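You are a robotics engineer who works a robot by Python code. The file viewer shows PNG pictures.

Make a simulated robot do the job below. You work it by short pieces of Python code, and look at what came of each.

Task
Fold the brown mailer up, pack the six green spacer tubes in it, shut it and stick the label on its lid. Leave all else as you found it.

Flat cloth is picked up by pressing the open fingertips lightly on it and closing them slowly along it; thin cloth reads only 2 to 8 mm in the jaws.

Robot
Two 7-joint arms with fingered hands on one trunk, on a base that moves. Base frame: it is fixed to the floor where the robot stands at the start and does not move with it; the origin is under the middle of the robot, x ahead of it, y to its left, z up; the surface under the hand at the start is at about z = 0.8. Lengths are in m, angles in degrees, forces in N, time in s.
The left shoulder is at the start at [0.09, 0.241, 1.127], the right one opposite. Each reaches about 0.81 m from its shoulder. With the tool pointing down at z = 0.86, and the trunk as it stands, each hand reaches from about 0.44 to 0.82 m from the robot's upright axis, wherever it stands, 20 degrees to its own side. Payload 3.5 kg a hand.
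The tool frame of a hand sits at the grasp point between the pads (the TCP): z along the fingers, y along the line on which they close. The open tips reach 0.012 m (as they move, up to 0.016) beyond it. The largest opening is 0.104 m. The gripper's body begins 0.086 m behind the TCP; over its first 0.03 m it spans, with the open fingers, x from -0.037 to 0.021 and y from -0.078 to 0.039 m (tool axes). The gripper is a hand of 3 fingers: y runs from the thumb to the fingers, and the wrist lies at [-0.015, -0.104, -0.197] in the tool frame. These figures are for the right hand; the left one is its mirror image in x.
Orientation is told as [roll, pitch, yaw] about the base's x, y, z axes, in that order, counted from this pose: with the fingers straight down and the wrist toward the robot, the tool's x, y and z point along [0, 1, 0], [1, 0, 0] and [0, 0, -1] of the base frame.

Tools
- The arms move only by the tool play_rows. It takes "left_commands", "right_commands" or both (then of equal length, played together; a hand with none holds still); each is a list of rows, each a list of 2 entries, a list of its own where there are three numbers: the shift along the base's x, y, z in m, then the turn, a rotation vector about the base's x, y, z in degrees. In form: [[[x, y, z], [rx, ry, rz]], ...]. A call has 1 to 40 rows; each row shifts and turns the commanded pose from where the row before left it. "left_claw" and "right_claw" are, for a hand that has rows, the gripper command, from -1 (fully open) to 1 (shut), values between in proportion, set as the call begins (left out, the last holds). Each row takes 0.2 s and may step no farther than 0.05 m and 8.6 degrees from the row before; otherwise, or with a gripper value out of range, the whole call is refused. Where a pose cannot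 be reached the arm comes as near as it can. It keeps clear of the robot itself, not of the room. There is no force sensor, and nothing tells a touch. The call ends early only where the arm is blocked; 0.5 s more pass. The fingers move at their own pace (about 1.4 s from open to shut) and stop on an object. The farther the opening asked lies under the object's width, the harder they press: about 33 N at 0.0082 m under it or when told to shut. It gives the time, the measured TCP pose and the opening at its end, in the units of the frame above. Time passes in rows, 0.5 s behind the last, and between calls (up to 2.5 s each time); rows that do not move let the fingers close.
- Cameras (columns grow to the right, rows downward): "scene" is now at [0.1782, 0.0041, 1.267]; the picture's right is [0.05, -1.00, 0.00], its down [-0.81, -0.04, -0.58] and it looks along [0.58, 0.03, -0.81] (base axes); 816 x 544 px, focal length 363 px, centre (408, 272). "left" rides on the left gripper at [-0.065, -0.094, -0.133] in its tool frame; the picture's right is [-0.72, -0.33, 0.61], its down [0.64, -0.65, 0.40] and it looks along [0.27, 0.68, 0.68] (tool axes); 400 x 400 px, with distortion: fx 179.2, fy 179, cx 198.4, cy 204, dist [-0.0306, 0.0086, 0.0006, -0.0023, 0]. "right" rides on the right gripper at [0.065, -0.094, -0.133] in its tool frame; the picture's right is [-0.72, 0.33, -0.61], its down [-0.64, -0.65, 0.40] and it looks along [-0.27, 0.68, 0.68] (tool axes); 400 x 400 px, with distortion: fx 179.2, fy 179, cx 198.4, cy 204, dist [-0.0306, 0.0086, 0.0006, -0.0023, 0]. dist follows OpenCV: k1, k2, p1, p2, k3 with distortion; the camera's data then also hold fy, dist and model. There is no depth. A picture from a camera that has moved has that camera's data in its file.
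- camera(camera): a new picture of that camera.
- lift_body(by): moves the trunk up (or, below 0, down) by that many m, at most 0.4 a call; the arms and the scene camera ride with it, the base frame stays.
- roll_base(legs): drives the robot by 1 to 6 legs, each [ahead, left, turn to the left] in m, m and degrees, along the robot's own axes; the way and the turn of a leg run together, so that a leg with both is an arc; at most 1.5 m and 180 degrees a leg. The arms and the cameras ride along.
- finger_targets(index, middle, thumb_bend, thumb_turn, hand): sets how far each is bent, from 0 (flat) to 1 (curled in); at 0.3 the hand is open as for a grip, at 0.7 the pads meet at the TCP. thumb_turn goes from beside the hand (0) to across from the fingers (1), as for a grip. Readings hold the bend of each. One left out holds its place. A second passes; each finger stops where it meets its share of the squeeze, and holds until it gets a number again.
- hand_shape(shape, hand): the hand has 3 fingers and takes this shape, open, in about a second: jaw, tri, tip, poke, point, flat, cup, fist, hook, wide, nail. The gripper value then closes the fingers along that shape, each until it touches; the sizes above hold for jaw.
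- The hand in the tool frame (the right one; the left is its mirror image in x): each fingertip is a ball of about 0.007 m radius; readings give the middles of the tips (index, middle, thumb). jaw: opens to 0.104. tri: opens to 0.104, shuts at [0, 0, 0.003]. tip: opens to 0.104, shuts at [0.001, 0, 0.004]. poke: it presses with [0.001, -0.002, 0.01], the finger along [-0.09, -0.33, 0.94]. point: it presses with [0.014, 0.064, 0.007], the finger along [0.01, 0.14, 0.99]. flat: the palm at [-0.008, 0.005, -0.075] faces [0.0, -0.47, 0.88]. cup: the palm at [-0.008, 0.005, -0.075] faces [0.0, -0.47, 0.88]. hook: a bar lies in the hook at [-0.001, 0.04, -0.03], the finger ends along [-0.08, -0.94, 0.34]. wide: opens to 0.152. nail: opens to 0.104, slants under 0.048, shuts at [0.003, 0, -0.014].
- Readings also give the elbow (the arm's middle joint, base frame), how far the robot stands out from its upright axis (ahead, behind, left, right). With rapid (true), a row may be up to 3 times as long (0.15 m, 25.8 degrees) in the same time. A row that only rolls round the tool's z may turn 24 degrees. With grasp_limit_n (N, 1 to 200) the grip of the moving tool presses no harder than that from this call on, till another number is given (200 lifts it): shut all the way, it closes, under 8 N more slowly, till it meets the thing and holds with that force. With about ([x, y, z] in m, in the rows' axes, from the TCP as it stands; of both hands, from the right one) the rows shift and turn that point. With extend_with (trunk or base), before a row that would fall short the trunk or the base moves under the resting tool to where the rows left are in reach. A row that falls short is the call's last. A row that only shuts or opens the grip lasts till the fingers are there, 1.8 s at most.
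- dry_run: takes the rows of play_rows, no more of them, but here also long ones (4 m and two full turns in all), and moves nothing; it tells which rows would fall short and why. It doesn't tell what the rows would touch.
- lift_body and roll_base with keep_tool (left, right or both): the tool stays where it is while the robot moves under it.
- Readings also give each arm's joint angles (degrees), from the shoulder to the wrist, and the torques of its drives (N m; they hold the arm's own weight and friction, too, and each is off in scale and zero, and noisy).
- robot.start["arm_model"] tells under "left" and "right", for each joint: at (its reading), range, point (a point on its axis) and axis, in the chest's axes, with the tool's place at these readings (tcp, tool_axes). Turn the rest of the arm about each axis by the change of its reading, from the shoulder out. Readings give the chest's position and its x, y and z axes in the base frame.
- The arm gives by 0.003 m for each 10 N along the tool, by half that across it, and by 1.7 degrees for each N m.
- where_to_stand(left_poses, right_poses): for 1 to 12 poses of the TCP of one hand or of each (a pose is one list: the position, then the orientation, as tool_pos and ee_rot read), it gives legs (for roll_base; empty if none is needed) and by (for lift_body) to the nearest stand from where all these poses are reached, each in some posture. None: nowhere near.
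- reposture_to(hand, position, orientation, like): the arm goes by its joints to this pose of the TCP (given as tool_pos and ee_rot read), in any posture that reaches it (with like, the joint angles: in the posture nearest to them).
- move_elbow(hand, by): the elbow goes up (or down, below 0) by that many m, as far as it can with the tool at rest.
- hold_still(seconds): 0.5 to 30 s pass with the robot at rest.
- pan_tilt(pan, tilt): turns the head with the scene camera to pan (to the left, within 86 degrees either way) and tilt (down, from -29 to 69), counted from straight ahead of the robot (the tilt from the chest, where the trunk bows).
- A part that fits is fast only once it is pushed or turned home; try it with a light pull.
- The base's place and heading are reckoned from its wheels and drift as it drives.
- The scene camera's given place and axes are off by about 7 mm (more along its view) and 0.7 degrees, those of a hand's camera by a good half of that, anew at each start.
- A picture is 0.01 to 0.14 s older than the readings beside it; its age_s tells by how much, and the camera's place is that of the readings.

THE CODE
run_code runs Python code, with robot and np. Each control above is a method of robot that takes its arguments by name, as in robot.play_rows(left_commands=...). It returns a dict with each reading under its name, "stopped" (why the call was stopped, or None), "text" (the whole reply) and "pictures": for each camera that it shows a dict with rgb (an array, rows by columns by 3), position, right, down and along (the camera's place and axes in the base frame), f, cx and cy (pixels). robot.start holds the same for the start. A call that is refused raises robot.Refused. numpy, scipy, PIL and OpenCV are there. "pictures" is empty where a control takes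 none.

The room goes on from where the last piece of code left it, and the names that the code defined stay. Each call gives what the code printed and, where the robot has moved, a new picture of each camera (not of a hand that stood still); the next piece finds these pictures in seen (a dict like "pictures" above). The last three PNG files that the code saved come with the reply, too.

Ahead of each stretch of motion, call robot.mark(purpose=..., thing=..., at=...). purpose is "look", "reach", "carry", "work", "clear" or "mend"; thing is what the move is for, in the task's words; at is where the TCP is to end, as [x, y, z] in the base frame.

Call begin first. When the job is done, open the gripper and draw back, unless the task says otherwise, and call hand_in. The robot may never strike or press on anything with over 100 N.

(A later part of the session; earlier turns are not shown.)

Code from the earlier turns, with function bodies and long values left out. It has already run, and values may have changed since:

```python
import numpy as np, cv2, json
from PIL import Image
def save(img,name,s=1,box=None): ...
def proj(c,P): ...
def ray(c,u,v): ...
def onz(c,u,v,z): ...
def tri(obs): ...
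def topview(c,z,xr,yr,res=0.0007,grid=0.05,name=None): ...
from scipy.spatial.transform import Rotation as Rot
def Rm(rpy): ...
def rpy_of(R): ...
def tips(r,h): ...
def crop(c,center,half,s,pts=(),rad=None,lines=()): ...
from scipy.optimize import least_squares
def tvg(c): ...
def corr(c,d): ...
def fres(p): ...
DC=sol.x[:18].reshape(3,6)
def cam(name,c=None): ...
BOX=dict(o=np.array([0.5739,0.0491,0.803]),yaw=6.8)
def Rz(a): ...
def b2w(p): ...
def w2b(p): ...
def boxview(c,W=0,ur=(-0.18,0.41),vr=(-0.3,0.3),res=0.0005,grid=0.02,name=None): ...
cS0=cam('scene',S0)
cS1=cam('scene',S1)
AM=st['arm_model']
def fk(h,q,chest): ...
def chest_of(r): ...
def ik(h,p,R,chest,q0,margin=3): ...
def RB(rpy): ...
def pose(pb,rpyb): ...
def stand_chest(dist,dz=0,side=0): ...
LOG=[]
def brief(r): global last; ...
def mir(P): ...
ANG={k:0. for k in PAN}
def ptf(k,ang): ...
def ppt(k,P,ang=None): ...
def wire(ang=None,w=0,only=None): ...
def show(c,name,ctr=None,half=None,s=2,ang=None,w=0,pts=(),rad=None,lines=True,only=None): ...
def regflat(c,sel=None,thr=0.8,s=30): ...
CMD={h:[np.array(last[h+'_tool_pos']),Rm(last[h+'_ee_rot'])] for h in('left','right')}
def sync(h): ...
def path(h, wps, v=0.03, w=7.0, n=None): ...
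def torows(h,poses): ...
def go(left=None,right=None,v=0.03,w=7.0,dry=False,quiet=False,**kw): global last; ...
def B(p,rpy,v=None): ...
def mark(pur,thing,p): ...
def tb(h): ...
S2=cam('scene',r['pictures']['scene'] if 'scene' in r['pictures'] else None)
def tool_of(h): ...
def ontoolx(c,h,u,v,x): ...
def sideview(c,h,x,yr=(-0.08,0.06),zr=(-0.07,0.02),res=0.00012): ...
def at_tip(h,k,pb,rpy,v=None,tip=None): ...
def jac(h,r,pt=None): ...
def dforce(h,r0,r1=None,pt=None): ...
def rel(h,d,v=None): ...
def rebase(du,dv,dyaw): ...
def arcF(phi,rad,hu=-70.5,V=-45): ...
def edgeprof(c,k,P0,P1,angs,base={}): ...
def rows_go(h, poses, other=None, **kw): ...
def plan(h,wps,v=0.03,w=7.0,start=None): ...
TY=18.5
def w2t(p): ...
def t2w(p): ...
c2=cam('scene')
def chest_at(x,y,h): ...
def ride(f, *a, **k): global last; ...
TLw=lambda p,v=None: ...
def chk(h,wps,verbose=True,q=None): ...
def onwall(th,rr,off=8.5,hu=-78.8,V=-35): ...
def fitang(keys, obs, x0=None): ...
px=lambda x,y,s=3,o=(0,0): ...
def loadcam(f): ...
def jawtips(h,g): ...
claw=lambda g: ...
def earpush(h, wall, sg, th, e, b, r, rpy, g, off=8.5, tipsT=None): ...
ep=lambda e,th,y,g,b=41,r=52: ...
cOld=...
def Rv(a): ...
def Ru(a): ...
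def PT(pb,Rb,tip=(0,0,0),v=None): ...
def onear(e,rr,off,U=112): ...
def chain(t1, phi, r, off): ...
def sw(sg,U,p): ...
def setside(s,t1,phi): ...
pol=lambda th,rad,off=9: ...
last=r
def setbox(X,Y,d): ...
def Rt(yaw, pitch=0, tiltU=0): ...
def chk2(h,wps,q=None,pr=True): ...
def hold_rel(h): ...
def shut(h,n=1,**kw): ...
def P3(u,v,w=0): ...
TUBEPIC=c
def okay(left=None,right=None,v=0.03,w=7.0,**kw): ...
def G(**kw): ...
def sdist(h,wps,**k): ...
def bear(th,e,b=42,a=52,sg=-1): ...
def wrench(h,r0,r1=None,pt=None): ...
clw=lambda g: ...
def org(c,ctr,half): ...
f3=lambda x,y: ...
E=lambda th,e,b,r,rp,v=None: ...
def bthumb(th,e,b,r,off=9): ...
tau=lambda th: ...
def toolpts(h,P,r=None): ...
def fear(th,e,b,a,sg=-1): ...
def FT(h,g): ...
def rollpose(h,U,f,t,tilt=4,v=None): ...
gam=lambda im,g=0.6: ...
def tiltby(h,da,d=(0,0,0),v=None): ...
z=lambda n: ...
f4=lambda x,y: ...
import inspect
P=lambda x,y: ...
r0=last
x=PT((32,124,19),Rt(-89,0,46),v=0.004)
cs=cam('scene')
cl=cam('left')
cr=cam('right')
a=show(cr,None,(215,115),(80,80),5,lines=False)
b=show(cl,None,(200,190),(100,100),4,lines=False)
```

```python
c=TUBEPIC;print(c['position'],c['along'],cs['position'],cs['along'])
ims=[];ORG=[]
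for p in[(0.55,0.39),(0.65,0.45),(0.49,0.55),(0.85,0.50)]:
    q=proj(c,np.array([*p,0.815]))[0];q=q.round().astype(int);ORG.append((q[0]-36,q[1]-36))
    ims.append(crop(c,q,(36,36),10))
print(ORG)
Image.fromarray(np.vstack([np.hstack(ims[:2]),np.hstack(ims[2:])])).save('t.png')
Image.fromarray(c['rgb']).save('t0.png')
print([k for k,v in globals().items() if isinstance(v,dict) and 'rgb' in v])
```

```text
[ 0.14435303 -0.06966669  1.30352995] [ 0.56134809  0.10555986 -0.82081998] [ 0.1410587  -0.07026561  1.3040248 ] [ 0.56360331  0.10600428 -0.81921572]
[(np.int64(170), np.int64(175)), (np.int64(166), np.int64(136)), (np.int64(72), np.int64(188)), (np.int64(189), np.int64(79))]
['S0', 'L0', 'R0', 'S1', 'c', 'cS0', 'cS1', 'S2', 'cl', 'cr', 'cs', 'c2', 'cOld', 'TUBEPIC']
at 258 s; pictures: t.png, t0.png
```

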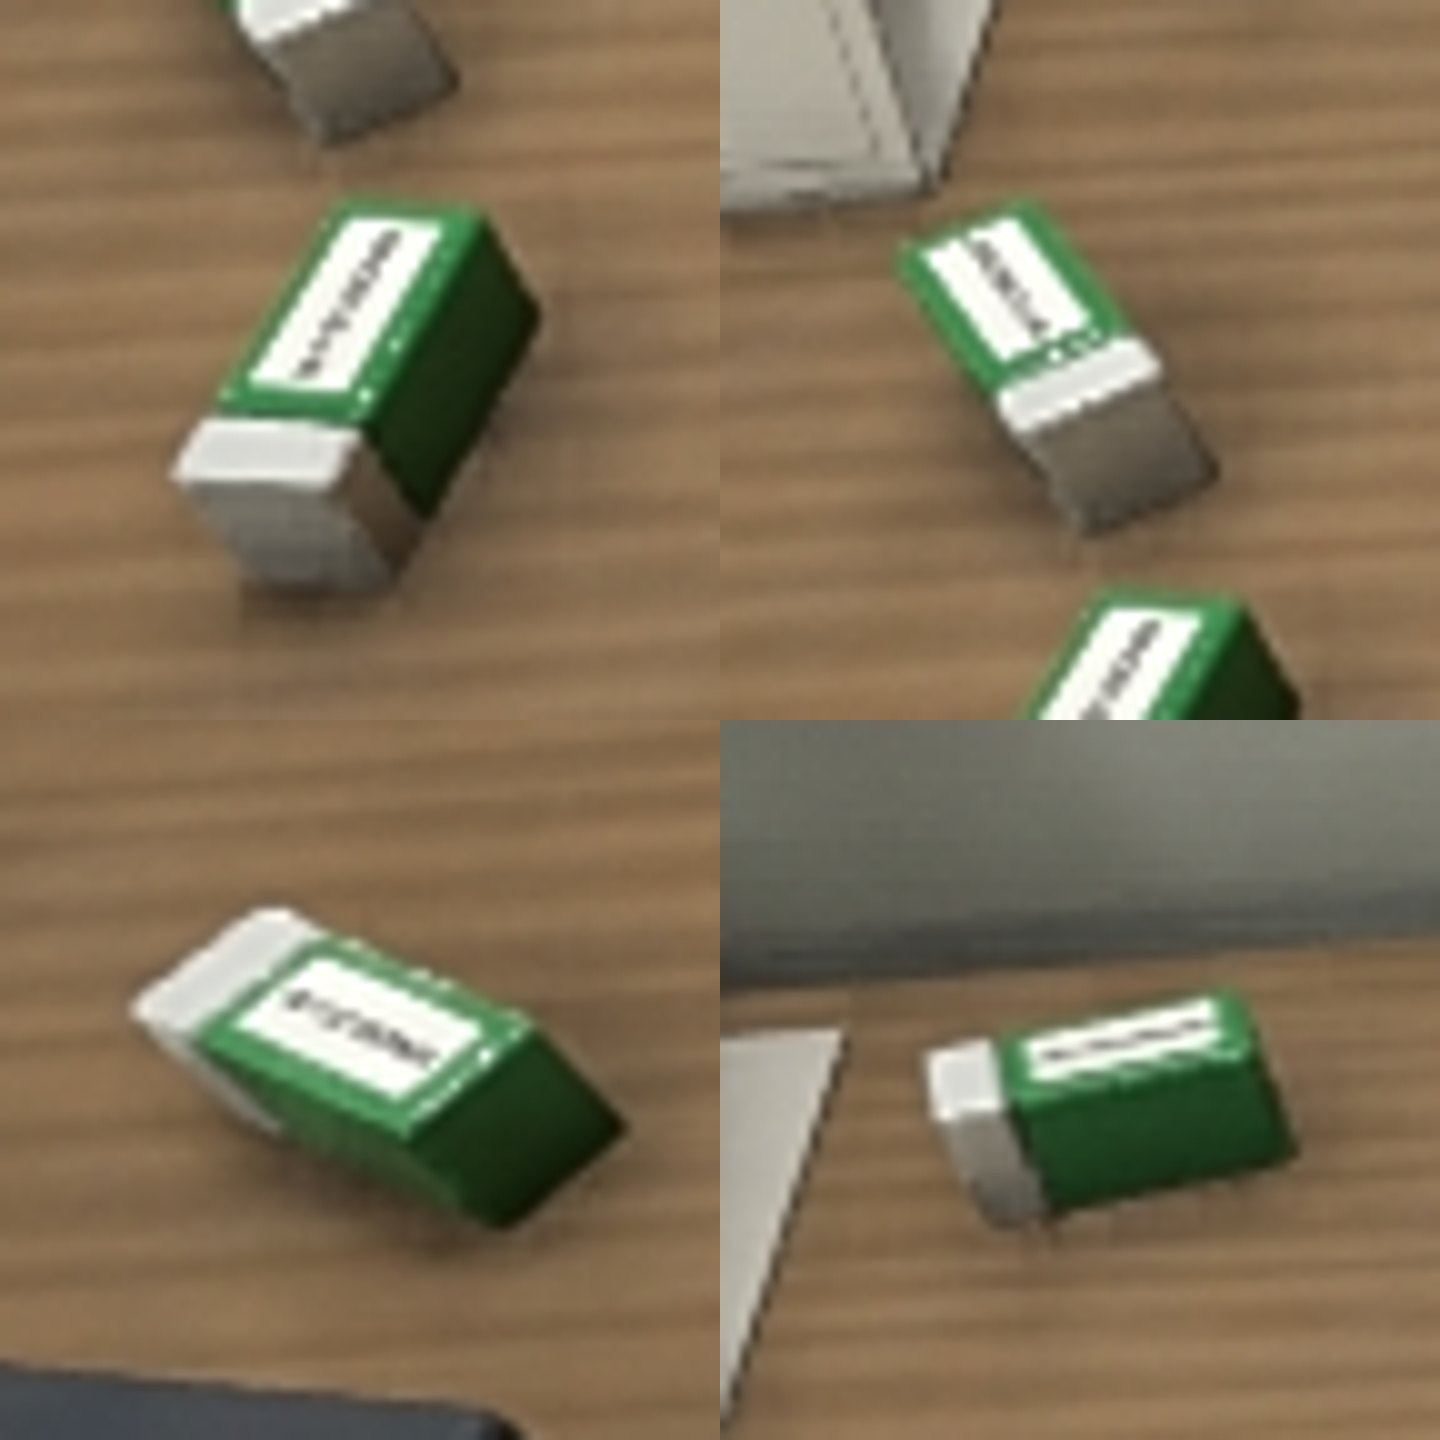

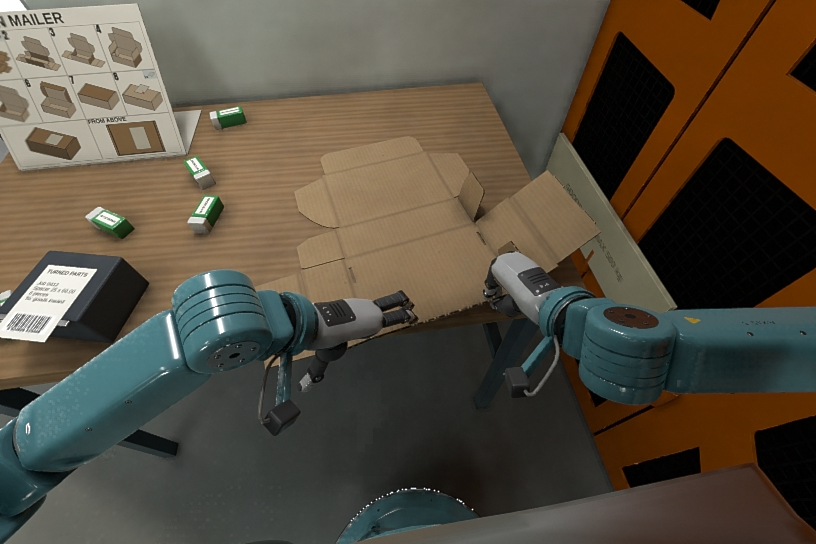

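```python
def tcorn(t,dim,e,s,lv):
    x,y,psi=t[:3];z0=t[3] if len(t)>3 else 0.8;L,w,hh=dim;a=np.radians(psi)
    return np.array([x,y,z0])+e*L/2*np.array([np.cos(a),np.sin(a),0])+s*w/2*np.array([-np.sin(a),np.cos(a),0])+[0,0,lv*hh]
def fittube(c,pts,dim=None,z0=0.8):
    # pts: (end +1 cap/-1 green, level 0/1, (u,v))
    E=[(e,onz(c,*uv,z0+0.03*lv)) for e,lv,uv in pts]
    a=np.mean([p for e,p in E if e>0],0);b=np.mean([p for e,p in E if e<0],0)
    t0=[*(a+b)[:2]/2,np.degrees(np.arctan2(*(a-b)[1::-1]))]
    def f(x):
        d=dim or x[3:];r=[]
        for e,lv,uv in pts:
            ds=[proj(c,tcorn([*x[:3],z0],d,e,s,lv))[0]-uv for s in(1,-1)];r.append(min(ds,key=np.linalg.norm))
        return np.concatenate(r)
    s=least_squares(f,t0+([] if dim else [0.07,0.03,0.03]),x_scale=[.01,.01,10]+([] if dim else [.01]*3))
    return s.x,np.abs(s.fun).max()
D=[[(1,1,170,472),(1,1,328,485),(-1,1,338,198),(-1,1,480,207),(-1,0,541,318),(1,0,393,590),(1,0,243,580)],
[(-1,1,175,247),(-1,1,312,197),(1,1,298,432),(1,1,442,368),(1,0,365,535),(1,0,502,475)],
[(1,1,270,183),(1,1,130,288),(-1,1,538,302),(-1,1,405,418),(-1,0,628,407),(-1,0,498,515)],
[(1,1,202,330),(1,1,215,398),(-1,1,518,267),(-1,1,538,332),(-1,0,578,435),(1,0,268,508)]]
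TP=[[(e,lv,np.array(px(x,y,10,o))) for e,lv,x,y in d] for d,o in zip(D,ORG)]
for p in TP:
    x,e=fittube(TUBEPIC,p);print(x.round(4),round(e,2),'table',w2t([x[0],x[1],.8]).round(3),round(x[2]-TY))
for k in['S0','S1','cS0','cS1','S2','c2','cOld']:
    print(k,globals()[k]['position'].round(3),globals()[k]['along'].round(2),globals()[k]['rgb'].shape)
Image.fromarray(np.vstack([np.hstack([cS0['rgb'],cS1['rgb']]),np.hstack([S2['rgb'],c2['rgb'] if c2['rgb'].shape==S2['rgb'].shape else cOld['rgb']])])).save('t0.png')
```

```text
[ 5.447000e-01  3.868000e-01 -1.755195e+02  7.030000e-02  2.850000e-02
  2.790000e-02] 0.48 table [0.274 0.636 0.   ] -194
[ 6.521000e-01  4.585000e-01 -1.312453e+02  7.070000e-02  2.860000e-02
  2.720000e-02] 0.32 table [0.399 0.67  0.   ] -150
[4.95000e-01 5.51400e-01 7.41988e+01 7.10000e-02 2.90000e-02 2.64000e-02] 0.45 table [0.279 0.808 0.   ] 56
[8.442000e-01 4.896000e-01 1.224103e+02 7.170000e-02 2.970000e-02
 2.710000e-02] 0.22 table [0.591 0.638 0.   ] 104
S0 [0.178 0.004 1.267] [ 0.58  0.03 -0.81] (544, 816, 3)
S1 [0.168 0.061 1.288] [ 0.57  0.51 -0.64] (544, 816, 3)
cS0 [0.176 0.007 1.265] [ 0.58  0.04 -0.81] (544, 816, 3)
cS1 [0.166 0.062 1.286] [ 0.56  0.52 -0.65] (544, 816, 3)
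S2 [0.246 0.078 1.325] [ 0.5   0.58 -0.65] (544, 816, 3)
c2 [ 0.219 -0.049  1.295] [ 0.22 -0.41 -0.88] (544, 816, 3)
cOld [0.257 0.02  1.3  ] [ 0.52  0.07 -0.85] (544, 816, 3)
at 258 s; pictures: t0.png
```

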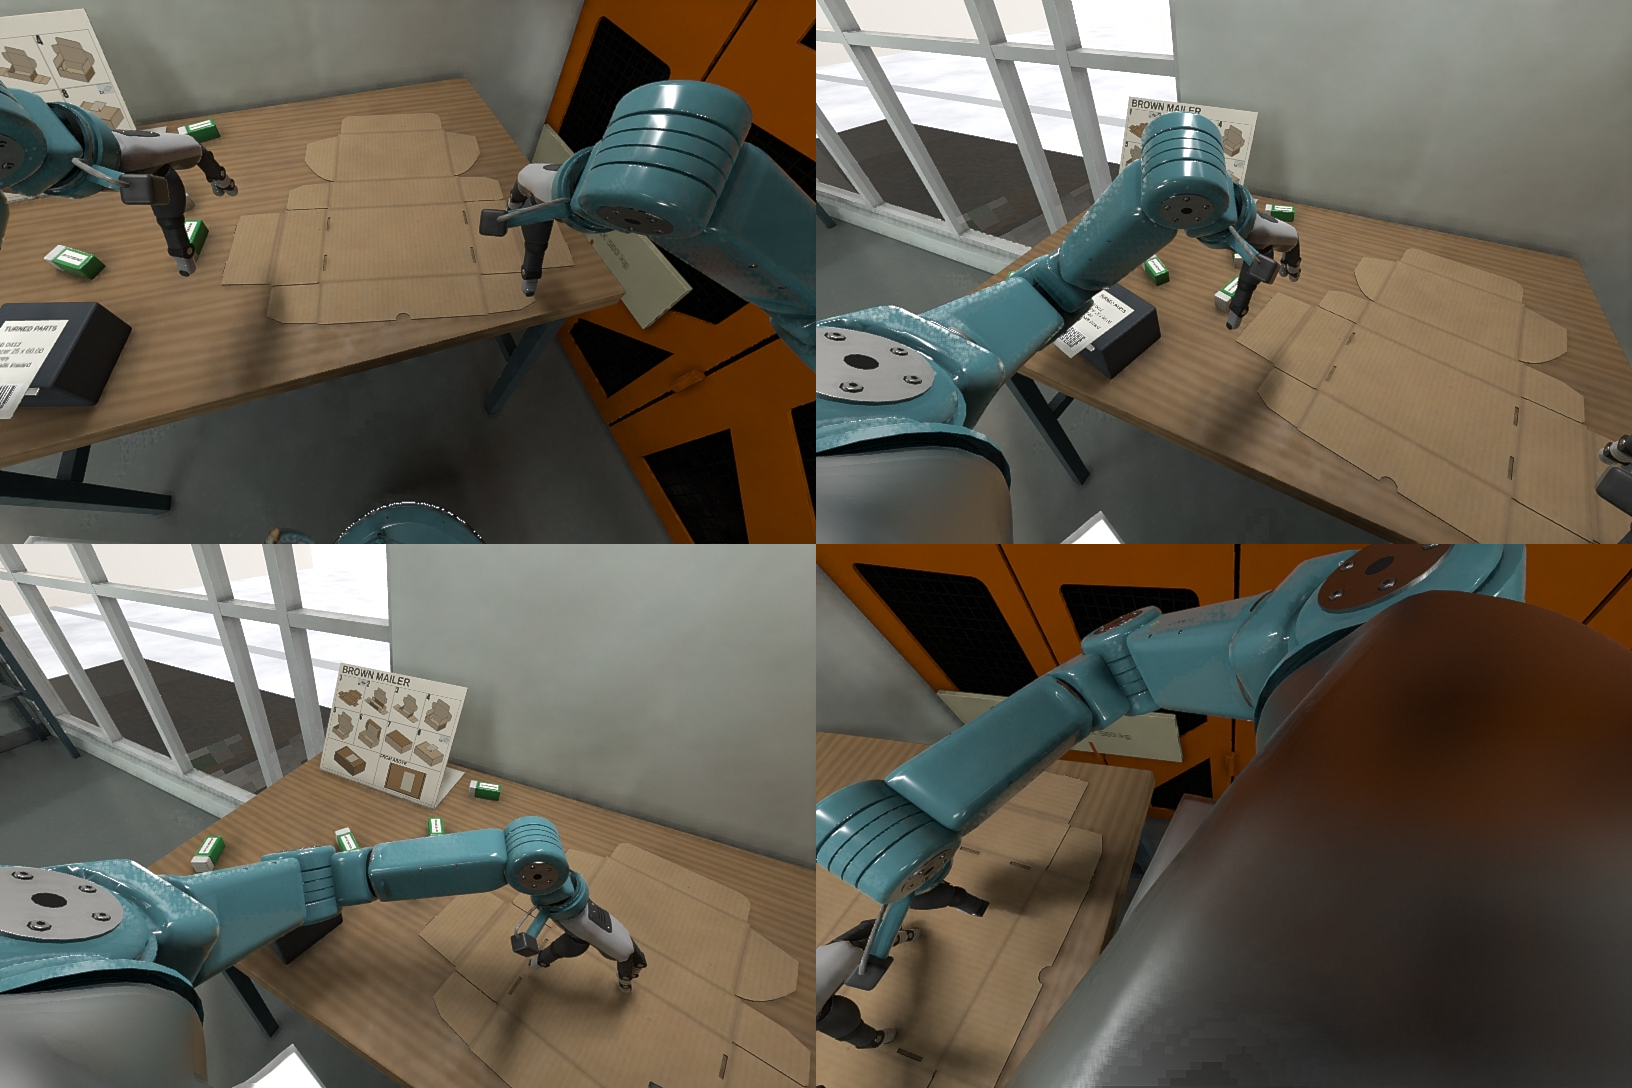

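```python
seenset=set()
for r in [robot.start]+LOG:
    try:
        k=round(r['trunk travel left (down, up)'][0],2)
        if k in seenset: continue
        seenset.add(k);b=r['robot x, y, heading']
        print(r['trunk travel left (down, up)'],((np.array(r['chest position'])-[b[0],b[1],0])@Rz(b[2])).round(3),round(np.degrees(np.arcsin(-r['chest axes'][0][2])),1),r['stands out'])
    except Exception as e: print(e)
TUB={1:[0.5447,0.3868,-175.5],2:[0.6521,0.4585,-131.2],3:[0.495,0.5514,74.2],4:[0.8442,0.4896,122.4]}
for pit in(0,-20,-35):
    print(pit,robot.where_to_stand(left_poses=[[0.8442,0.4896,0.815,0,pit,32.4]])['text'][:400])
print(tri([(cS1,284,512),(S2,295,501)]))
```

```text
[-0.225, 0.529] [0.068 0.002 1.131] 11.3 [0.535, 0.24, 0.518, 0.437]
[-0.265, 0.489] [0.055 0.    1.171] 9.1 [0.536, 0.24, 0.521, 0.429]
[-0.264, 0.49] [0.056 0.002 1.17 ] 9.1 [0.535, 0.24, 0.521, 0.428]
0 legs: [[0.3, 0.15, 0.0], [0.0, 0.0, -30.0]]
by: 0.0
-20 legs: [[0.225, 0.15, 0.0], [0.0, 0.0, -15.0]]
by: -0.1
-35 legs: [[0.225, 0.15, 0.0], [0.0, 0.0, -15.0]]
by: -0.1
(array([ 0.22049546,  1.74301448, -2.65356867]), [array([-1., -2.]), array([0.8, 2.1])])
at 260 s; pictures: scene
```

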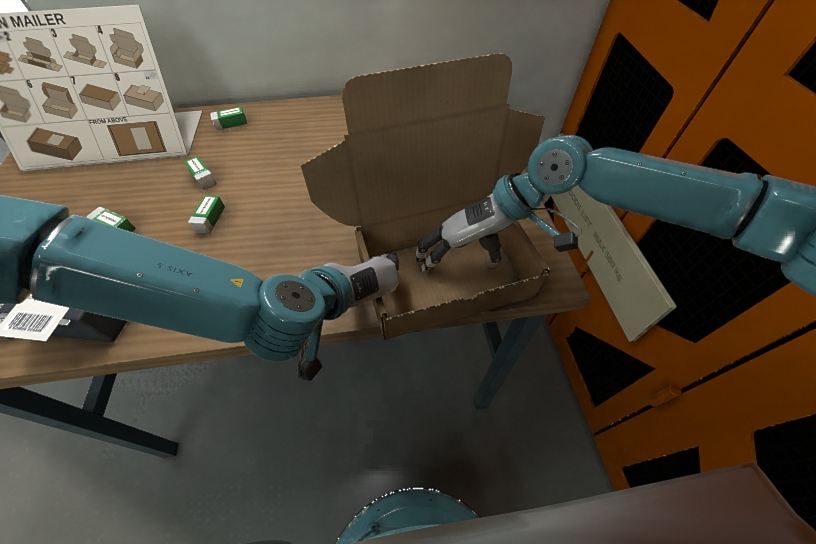

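```python
pL,RL=np.array([31,124,27.]),Rt(-89,0,46)
old=dict(BOX)
wR=[PT((8,-38,40),Rt(78,2,2),v=0.022),PT((0,-42,105),Rt(74,0,2),v=0.035)]
wL=[PT(pL,RL)]
wR2=[PT((-45,-125,135),Rt(50,0,0))]
b=last['robot x, y, heading'];BOX['o']=np.array([b[0],b[1],0.803])+Rz(b[2])@[0.50,0,0];BOX['yaw']=b[2]
new=dict(BOX);wL2=[PT(pL,RL)];print(w2t(BOX['o']));BOX.update(old)
chk2('right',wR+wR2);chk2('left',wL+wL2);print(sdist('left',wL+wL2),sdist('right',wR+wR2))
mark('clear','brown mailer (right hand lets go)',wR[-1][0])
G(left=wL,right=wR,right_claw=claw(70))
mark('carry','brown mailer (slide it fully onto the table)',wL2[-1][0])
G(left=wL2,right=wR2,v=0.02,w=5)
BOX.update(new);setside('L',90,180);ANG.update(eBL=90,eFL=90)
cs=cam('scene');show(cs,'s2.png',[0,0,0.06],(190,140),4,lines=True)
print(tb('left'))
```

```text
[0.094777   0.35150118 0.003     ]
    r [  8. -38.  40.] [ 74.  47. -77.  94.  97. -58. -48.] 0.0 elb [-0.11 -0.1   0.27]
    r [  0. -42. 105.] [ 78.  52. -74. 101.  99. -61. -40.] 0.0 elb [-0.12 -0.12  0.3 ]
    r [ -45. -125.  135.] [ 78.  72. -72. 116.  94. -55. -18.] 0.0 elb [-0.21 -0.18  0.33]
    l [ 31. 124.  27.] [  97.   19. -127.  113.   -1.  -51.   49.] 0.0 elb [-0.05  0.66  0.34]
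    l [ 84. 242.  27.] [  99.   44. -129.  110.  -16.  -22.   46.] 0.0 elb [-0.11  0.78  0.35]
[0.374 0.366 0.365 0.367 0.371 0.379] [0.45  0.444 0.44  0.427 0.414 0.398 0.382 0.368 0.355]
t 262.1 stopped None
  left pos [0.4583, 0.057, 0.8299] box [ 29.9 123.   26.9] rot [46.3, -0.7, -61.6] w 0.0153 wide [0.7, 0.68, 0.64, 1.0] q [96.5, 18.9, -127.0, 113.3, -1.4, -52.0, 49.1] elb [0.2316, 0.3126, 1.1365]
  right pos [0.5079, -0.1017, 0.9096] box [  0.7 -40.7 106.6] rot [-2.4, -0.6, 101.6] w 0.0708 jaw [0.43, 0.43, 0.43, 0.99] q [78.6, 52.1, -74.1, 102.3, 98.6, -60.1, -39.3] elb [0.4075, -0.4539, 1.0985]
  err left [-1.1 -1.  -0.1] [ 0.2 -0.3  0.2]
  err right [0.7 1.3 1.6] [ 0.1 -0.5  0.1]
t 263.9 stopped None
  left pos [0.4511, 0.1872, 0.8303] box [ 83.6 241.8  27.3] rot [46.5, -0.9, -69.4] w 0.0147 wide [0.7, 0.68, 0.65, 1.0] q [97.1, 44.5, -127.2, 110.8, -15.8, -22.0, 43.9] elb [0.1329, 0.4007, 1.1401]
  right pos [0.5036, -0.1966, 0.9367] box [ -46.9 -122.9  133.7] rot [-0.2, -0.2, 77.7] w 0.0708 jaw [0.43, 0.43, 0.43, 0.99] q [77.1, 72.9, -71.0, 117.4, 93.7, -55.1, -17.5] elb [0.3498, -0.5368, 1.1339]
  err left [-0.3  0.   0.3] [ 0.  -0.5 -0.1]
  err right [-1.9  2.1 -1.3] [ 0.2 -0.2  0.2]
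[[ 26.9 113.   21.3]
 [ 40.  112.5  34.4]
 [ 31.2 131.1  29.5]]
at 264 s; pictures: scene, right, left, s2.png
```

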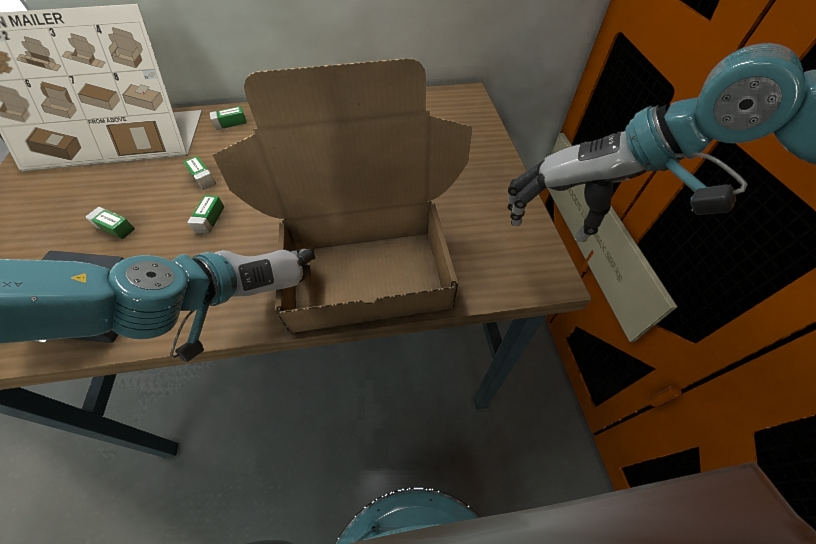

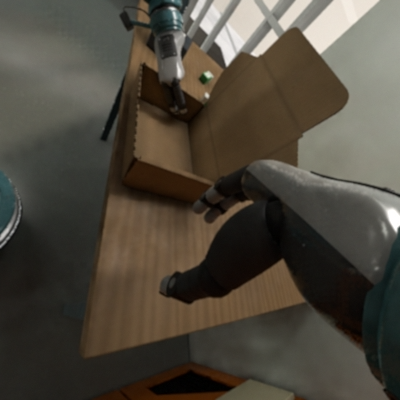

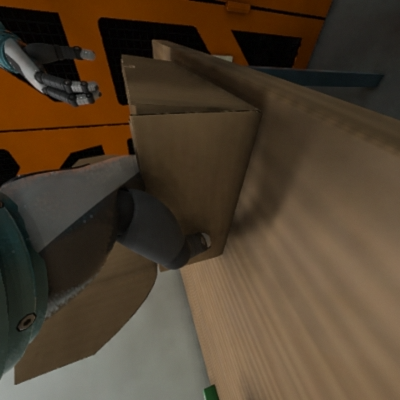

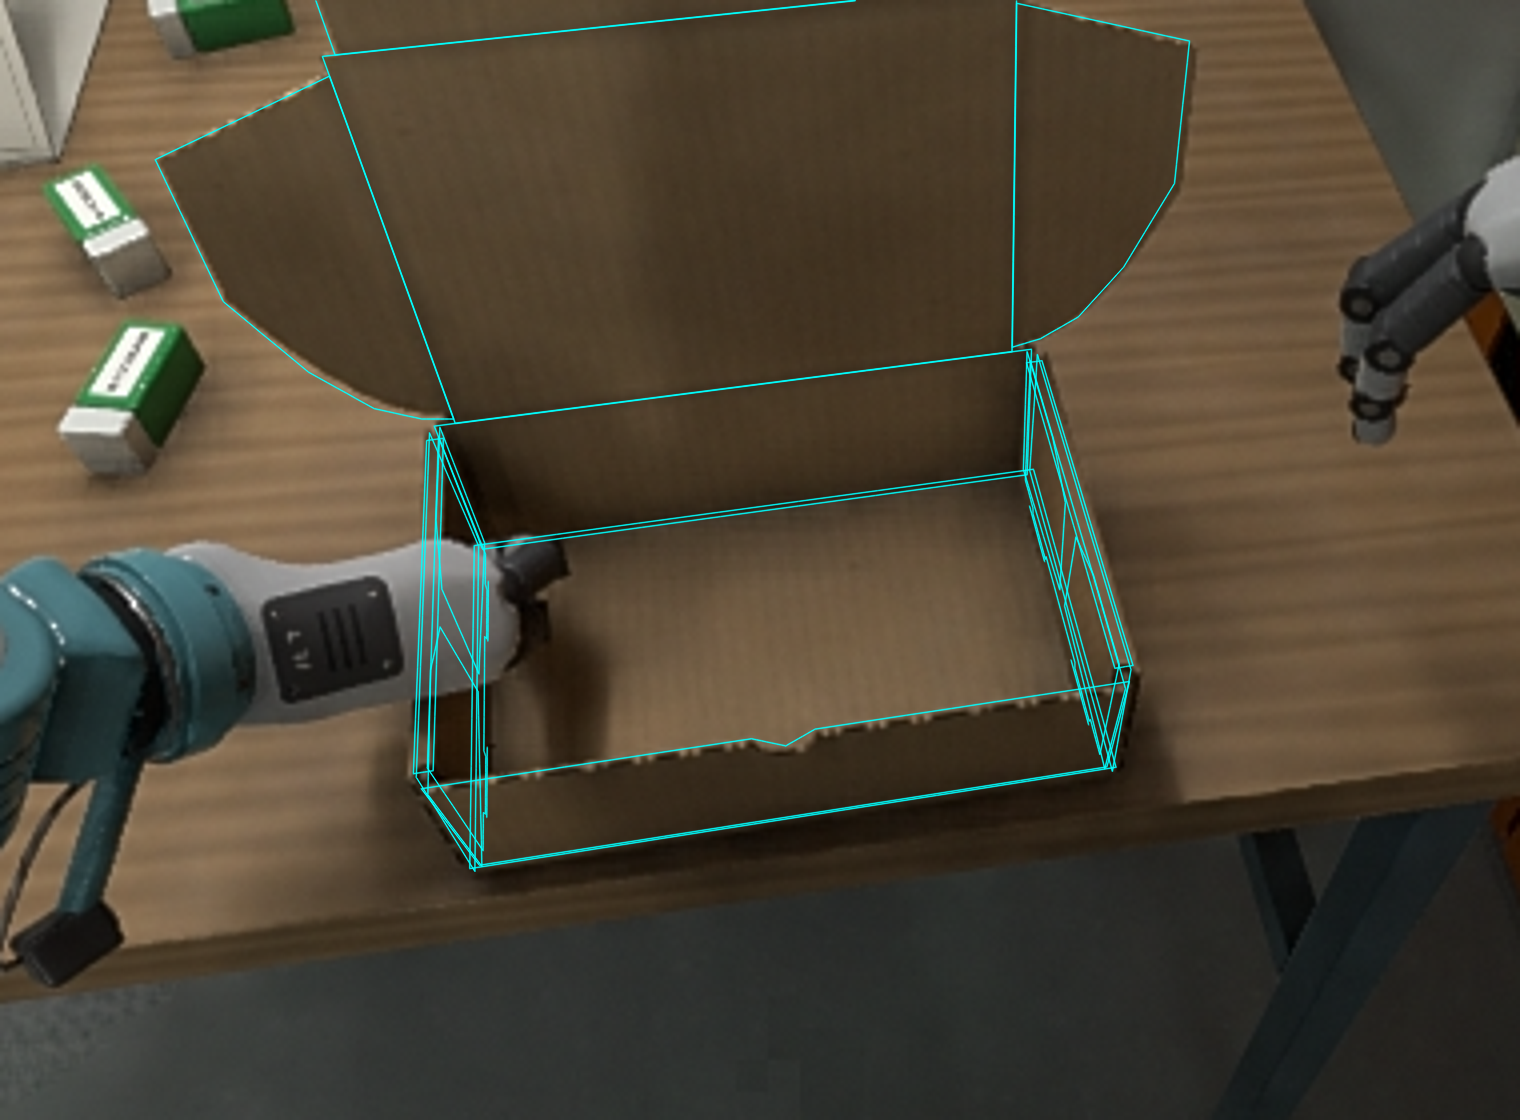

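```python
S2c=corr(S2,DC[0]) if True else S2
im=crop(S2,(208,310),(30,30),10);Image.fromarray(im).save('t.png')
print(w2t(onz(S2,208,310,0.815)),w2t(onz(cs,2,297,0.828)))
def stand(X,Y,hd,low=False):
    p=t2w([X,Y,0]);cp=np.array([0.068,0,1.131]) if low else np.array([0.055,0,1.17]);pit=11.3 if low else 9.1
    return np.array([p[0],p[1],0])+Rz(TY+hd)@cp, Rz(TY+hd)@Rot.from_euler('y',pit,degrees=True).as_matrix()
def Wp(X,Y,z,yaw,pit=0,tl=0):
    p=t2w([X,Y,0]);p[2]=z;return p,Rz(TY+yaw)@Rm([tl,pit,0])
def chk3(h,ch,wps,q):
    S=fk(h,q,ch)[2][1];off=np.array([-0.015 if h=='right' else 0.015,-0.104,-0.197])
    for x in wps:
        qq,e=ik(h,x[0],x[1],ch,q,margin=1);pts=fk(h,qq,ch)[2]
        print('  ',w2t(x[0]).round(3),'d',np.linalg.norm(x[0]+x[1]@off-S).round(3),qq.round(),round(e,1),'elb',w2t(pts[3]).round(2))
q=np.array([70,50,-75,100,70,-45,-10.])
print(AM['left']['range'])
for st in[(-0.25,0.48,-20,False),(-0.25,0.48,-24,False),(-0.25,0.48,-20,True)]:
    ch=stand(*st);print(st,w2t(fk('left',q,ch)[2][1]).round(3))
    a=np.radians(st[2]);bx=np.array(st[:2])+0.5*np.array([np.cos(a),np.sin(a)]);v=np.array([-np.sin(a),np.cos(a)])
    wps=[Wp(.591,.638,.816,14,-15),Wp(.274,.636,.816,-14),Wp(.399,.67,.816,30),Wp(.279,.808,.816,56),Wp(.17,1.16,.816,60),
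         Wp(*(bx-0.051*v),.82,st[2]-90),Wp(*(bx-0.085*v),.82,st[2]),Wp(*(bx+0.085*v),.82,st[2])]
    chk3('left',ch,wps,q)
```

```text
[0.11667538 1.02579942 0.015     ] [0.1246649  0.90899501 0.028     ]
[[-66.0, 170.0], [-23.0, 147.0], [-147.0, 147.0], [2.0, 144.0], [-164.0, 164.0], [-115.0, 115.0], [-172.0, 172.0]]
(-0.25, 0.48, -20, False) [-0.098  0.68   0.367]
   [0.591 0.638 0.016] d 0.573 [ 75.  27. -73.  33.  26. -41.  66.] 0.0 elb [0.19 0.7  0.26]
   [0.274 0.636 0.016] d 0.314 [ 50.  75. -69. 126.  28. -60.  73.] 0.0 elb [0.07 0.92 0.29]
   [0.399 0.67  0.016] d 0.43 [ 54.  54. -57.  96.  28. -85.  88.] 0.0 elb [0.12 0.84 0.24]
   [0.279 0.808 0.016] d 0.346 [ 57.  82. -77. 119.  38. -87. 123.] 0.0 elb [0.06 0.94 0.32]
   [0.17  1.16  0.016] d 0.471 [  92.  117. -119.   84.   53.  -36.   76.] 0.0 elb [-0.11  0.98  0.37]
   [0.202 0.261 0.02 ] d 0.501 [ 72.  12. -77.  73.  85. -58. -39.] 0.0 elb [0.17 0.62 0.24]
   [0.191 0.229 0.02 ] d 0.471 [ 63.  -3. -77.  84.  16. -90.  77.] 0.0 elb [0.12 0.56 0.2 ]
   [0.249 0.389 0.02 ] d 0.381 [ 56.  27. -68. 110.  19. -88.  69.] 0.0 elb [0.14 0.72 0.18]
(-0.25, 0.48, -24, False) [-0.084  0.669  0.367]
   [0.591 0.638 0.016] d 0.559 [ 70.  37. -66.  44.  21. -46.  68.] 0.0 elb [0.19 0.72 0.25]
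   [0.274 0.636 0.016] d 0.303 [ 53.  82. -76. 129.  25. -57.  79.] 0.0 elb [0.08 0.92 0.32]
   [0.399 0.67  0.016] d 0.417 [ 57.  63. -64. 100.  32. -82.  95.] 0.0 elb [0.14 0.85 0.27]
   [0.279 0.808 0.016] d 0.336 [ 60.  88. -83. 121.  38. -84. 127.] 0.0 elb [0.07 0.93 0.35]
   [0.17  1.16  0.016] d 0.475 [  99.  124. -121.   82.   54.  -37.   69.] 0.0 elb [-0.11  0.97  0.35]
   [0.186 0.23  0.02 ] d 0.501 [ 72.  12. -77.  73.  85. -58. -39.] 0.0 elb [0.18 0.59 0.24]
   [0.172 0.199 0.02 ] d 0.471 [ 63.  -3. -77.  84.  16. -90.  77.] 0.0 elb [0.12 0.53 0.2 ]
   [0.241 0.354 0.02 ] d 0.381 [ 56.  27. -68. 110.  19. -88.  69.] 0.0 elb [0.15 0.69 0.18]
(-0.25, 0.48, -20, True) [-0.085  0.676  0.327]
   [0.591 0.638 0.016] d 0.549 [ 75.  35. -66.  51.  23. -52.  65.] 0.0 elb [0.19 0.74 0.22]
   [0.274 0.636 0.016] d 0.286 [ 59.  80. -71. 133.  33. -63.  72.] 0.0 elb [0.08 0.93 0.28]
   [0.399 0.67  0.016] d 0.406 [ 64.  59. -62. 103.  34. -89.  91.] 0.0 elb [0.14 0.86 0.23]
   [0.279 0.808 0.016] d 0.32 [ 65.  87. -77. 125.  42. -91. 121.] 0.0 elb [0.05 0.94 0.31]
   [0.17  1.16  0.016] d 0.459 [  87.  121. -109.   88.   59.  -38.   71.] 0.0 elb [-0.12  0.98  0.35]
   [0.202 0.261 0.02 ] d 0.48 [ 79.  15. -79.  81.  87. -59. -31.] 0.0 elb [0.19 0.63 0.22]
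   [0.191 0.229 0.02 ] d 0.451 [ 68.  -2. -76.  90.  19. -97.  77.] 0.0 elb [0.14 0.55 0.17]
   [0.249 0.389 0.02 ] d 0.356 [ 61.  28. -67. 116.  23. -95.  70.] 0.0 elb [0.16 0.71 0.16]
at 264 s; pictures: t.png
```

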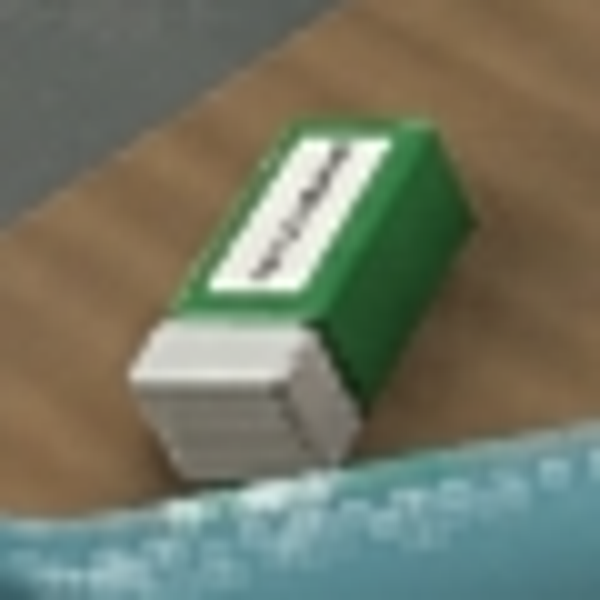

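```python
b=last['robot x, y, heading'];tgt=t2w([-0.245,0.48,0]);th=TY-23-b[2]
d=(tgt-np.array([b[0],b[1],0.8]))@Rz(b[2]+th/2)/np.sinc(np.radians(th/2)/np.pi)
leg=[round(float(d[0]),3),round(float(d[1]),3),round(float(th),1)];print(leg)
rel_box=((BOX['o']-[b[0],b[1],0])@Rz(b[2]),BOX['yaw']-b[2])
Q=Rz(th);mark('carry','brown mailer (slide it toward the tubes)',Q@(CMD['left'][0]-[b[0],b[1],0])+[tgt[0],tgt[1],0])
r=ride(robot.roll_base,legs=[leg]);print(r['text'][:400])
b=last['robot x, y, heading'];BOX['o']=np.array([b[0],b[1],0])+Rz(b[2])@rel_box[0];BOX['yaw']=b[2]+rel_box[1]
print('robot',w2t([b[0],b[1],0.8]),b[2]-TY,'box',w2t(BOX['o']),tb('left'))
cs=cam('scene');show(cs,'s2.png',[0,0,0.06],(190,140),4,lines=True)
```

```text
[0.132, 0.17, -24.5]
t 265.8 stopped None
  left pos [0.6452, 0.1525, 0.8297] box [201.2  25.   26.7] rot [46.8, -0.8, -93.4] w 0.0146 wide [0.7, 0.68, 0.65, 1.0] q [97.0, 44.6, -127.1, 110.6, -15.9, -22.0, 43.8] elb [0.4399, 0.4773, 1.1405]
  right pos [0.533, -0.2216, 0.9385] box [ -32.2 -288.2  135.5] rot [-0.2, 0.0, 53.7] w 0.0708 jaw [0.43, 0.43, 0.43, 0.99] q [77.1, 72.9, -71.0, 117.4, 93.7, -55.2, -17.6] elb [0.2457, -0.4679, 1.1317]
[0.102, 0.0634, -4.2]
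t: 265.8
left_tool_pos: [0.6452, 0.1525, 0.8297]
left_ee_rot: [46.8, -0.8, -93.4]
left_gripper_width: 0.0146
left_shape: wide
left_bend: [0.7, 0.68, 0.65, 1.0]
left_fingertips: [[-0.0074, 0.01, 0.0009], [0.0113, 0.0117, 0.0019], [0.0032, -0.0065, -0.0009]]
left_joint angles: [97.0, 44.6, -127.1, 110.6, -15.9, -22.0, 43.8]
left_joint torques: [6.03, -0.69, 1.83, 1.42, 0.39, 0.37, 0.27]
left_elbow: 
robot [-0.24811689  0.46959563  0.        ] -22.7 box [0.21322564 0.27657479 0.003     ] [[ 30.9 118.5  20.8]
 [ 44.4 117.2  33.8]
 [ 36.6 135.2  29.6]]
at 266 s; pictures: scene, right, left, s2.png
```

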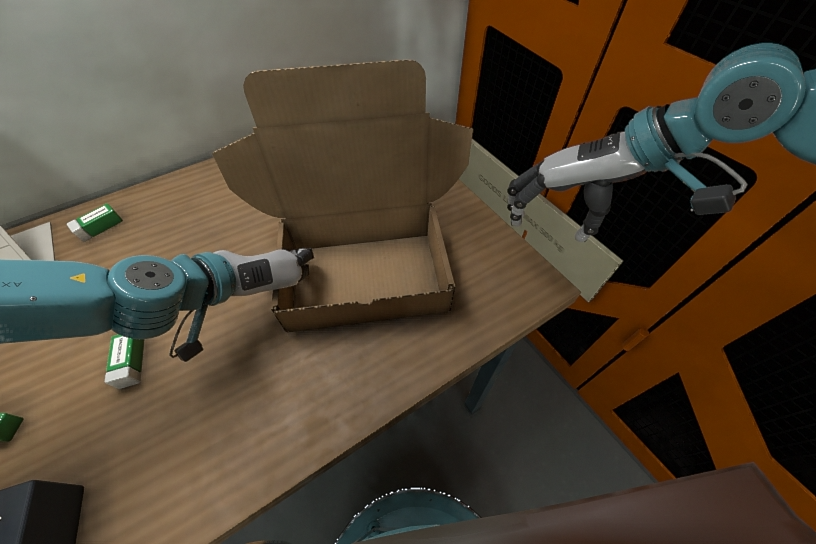

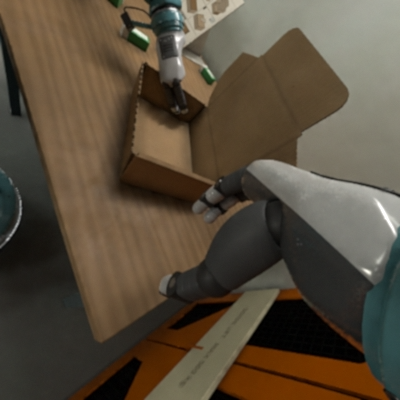

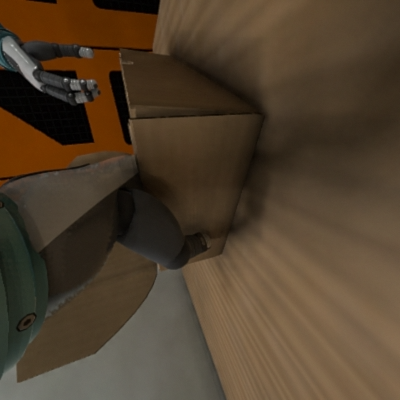

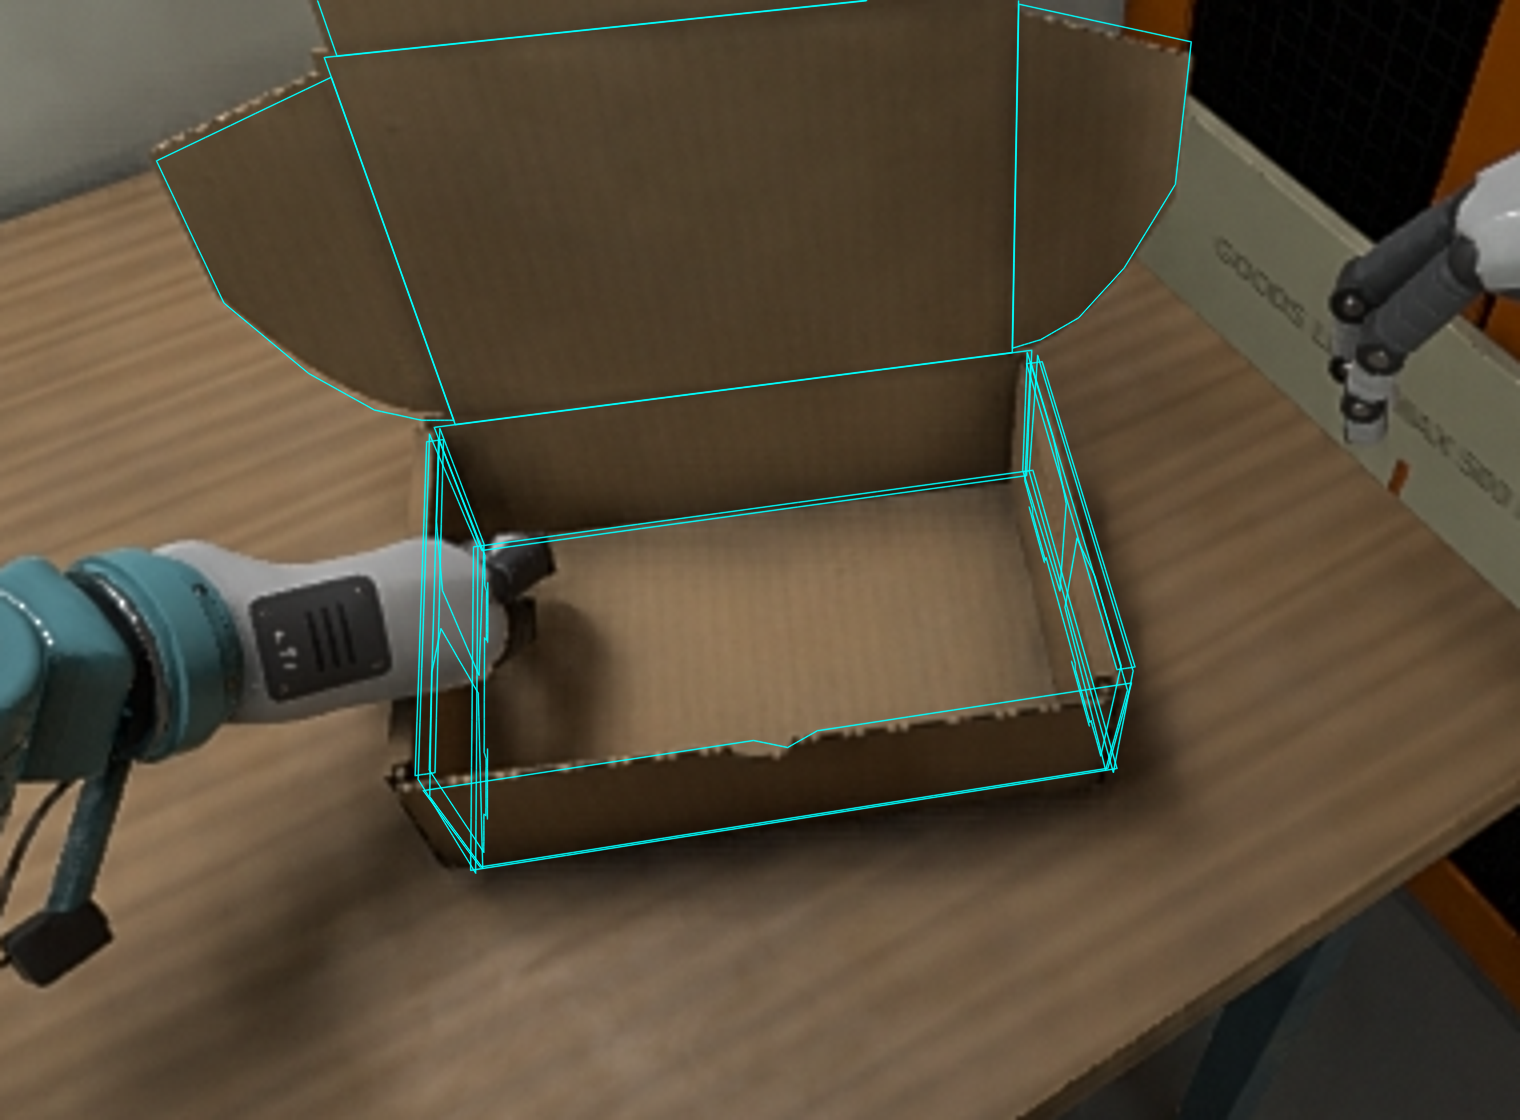

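```python
sync('left');sync('right');csA=cs
mark('look','green spacer tubes',CMD['left'][0])
r=robot.pan_tilt(pan=33,tilt=52);brief(r)
cs=cam('scene');show(cs,'s.png',None,None,2,lines=False)
im=show(csA,None,(360,255),(125,90),6,lines=False);Image.fromarray(gam(im)).save('s2.png')
Image.fromarray(np.hstack([crop(csA,(95,222),(36,36),10),crop(csA,(125,362),(36,36),10)])).save('t.png')
```

```text
t 267.3 stopped None
  left pos [0.6454, 0.1528, 0.8302] box [ 35.3 129.   27.2] rot [46.8, -0.9, -93.4] w 0.0146 wide [0.7, 0.68, 0.65, 1.0] q [97.0, 44.7, -127.0, 110.7, -15.9, -22.0, 43.7] elb [0.4384, 0.4767, 1.1402]
  right pos [0.5333, -0.2212, 0.9385] box [ -49.1 -252.2  135.5] rot [-0.2, 0.0, 53.7] w 0.0708 jaw [0.43, 0.43, 0.43, 0.99] q [77.1, 72.8, -71.0, 117.4, 93.7, -55.2, -17.5] elb [0.2457, -0.4679, 1.1317]
at 267 s; pictures: scene, s.png, s2.png, t.png
```

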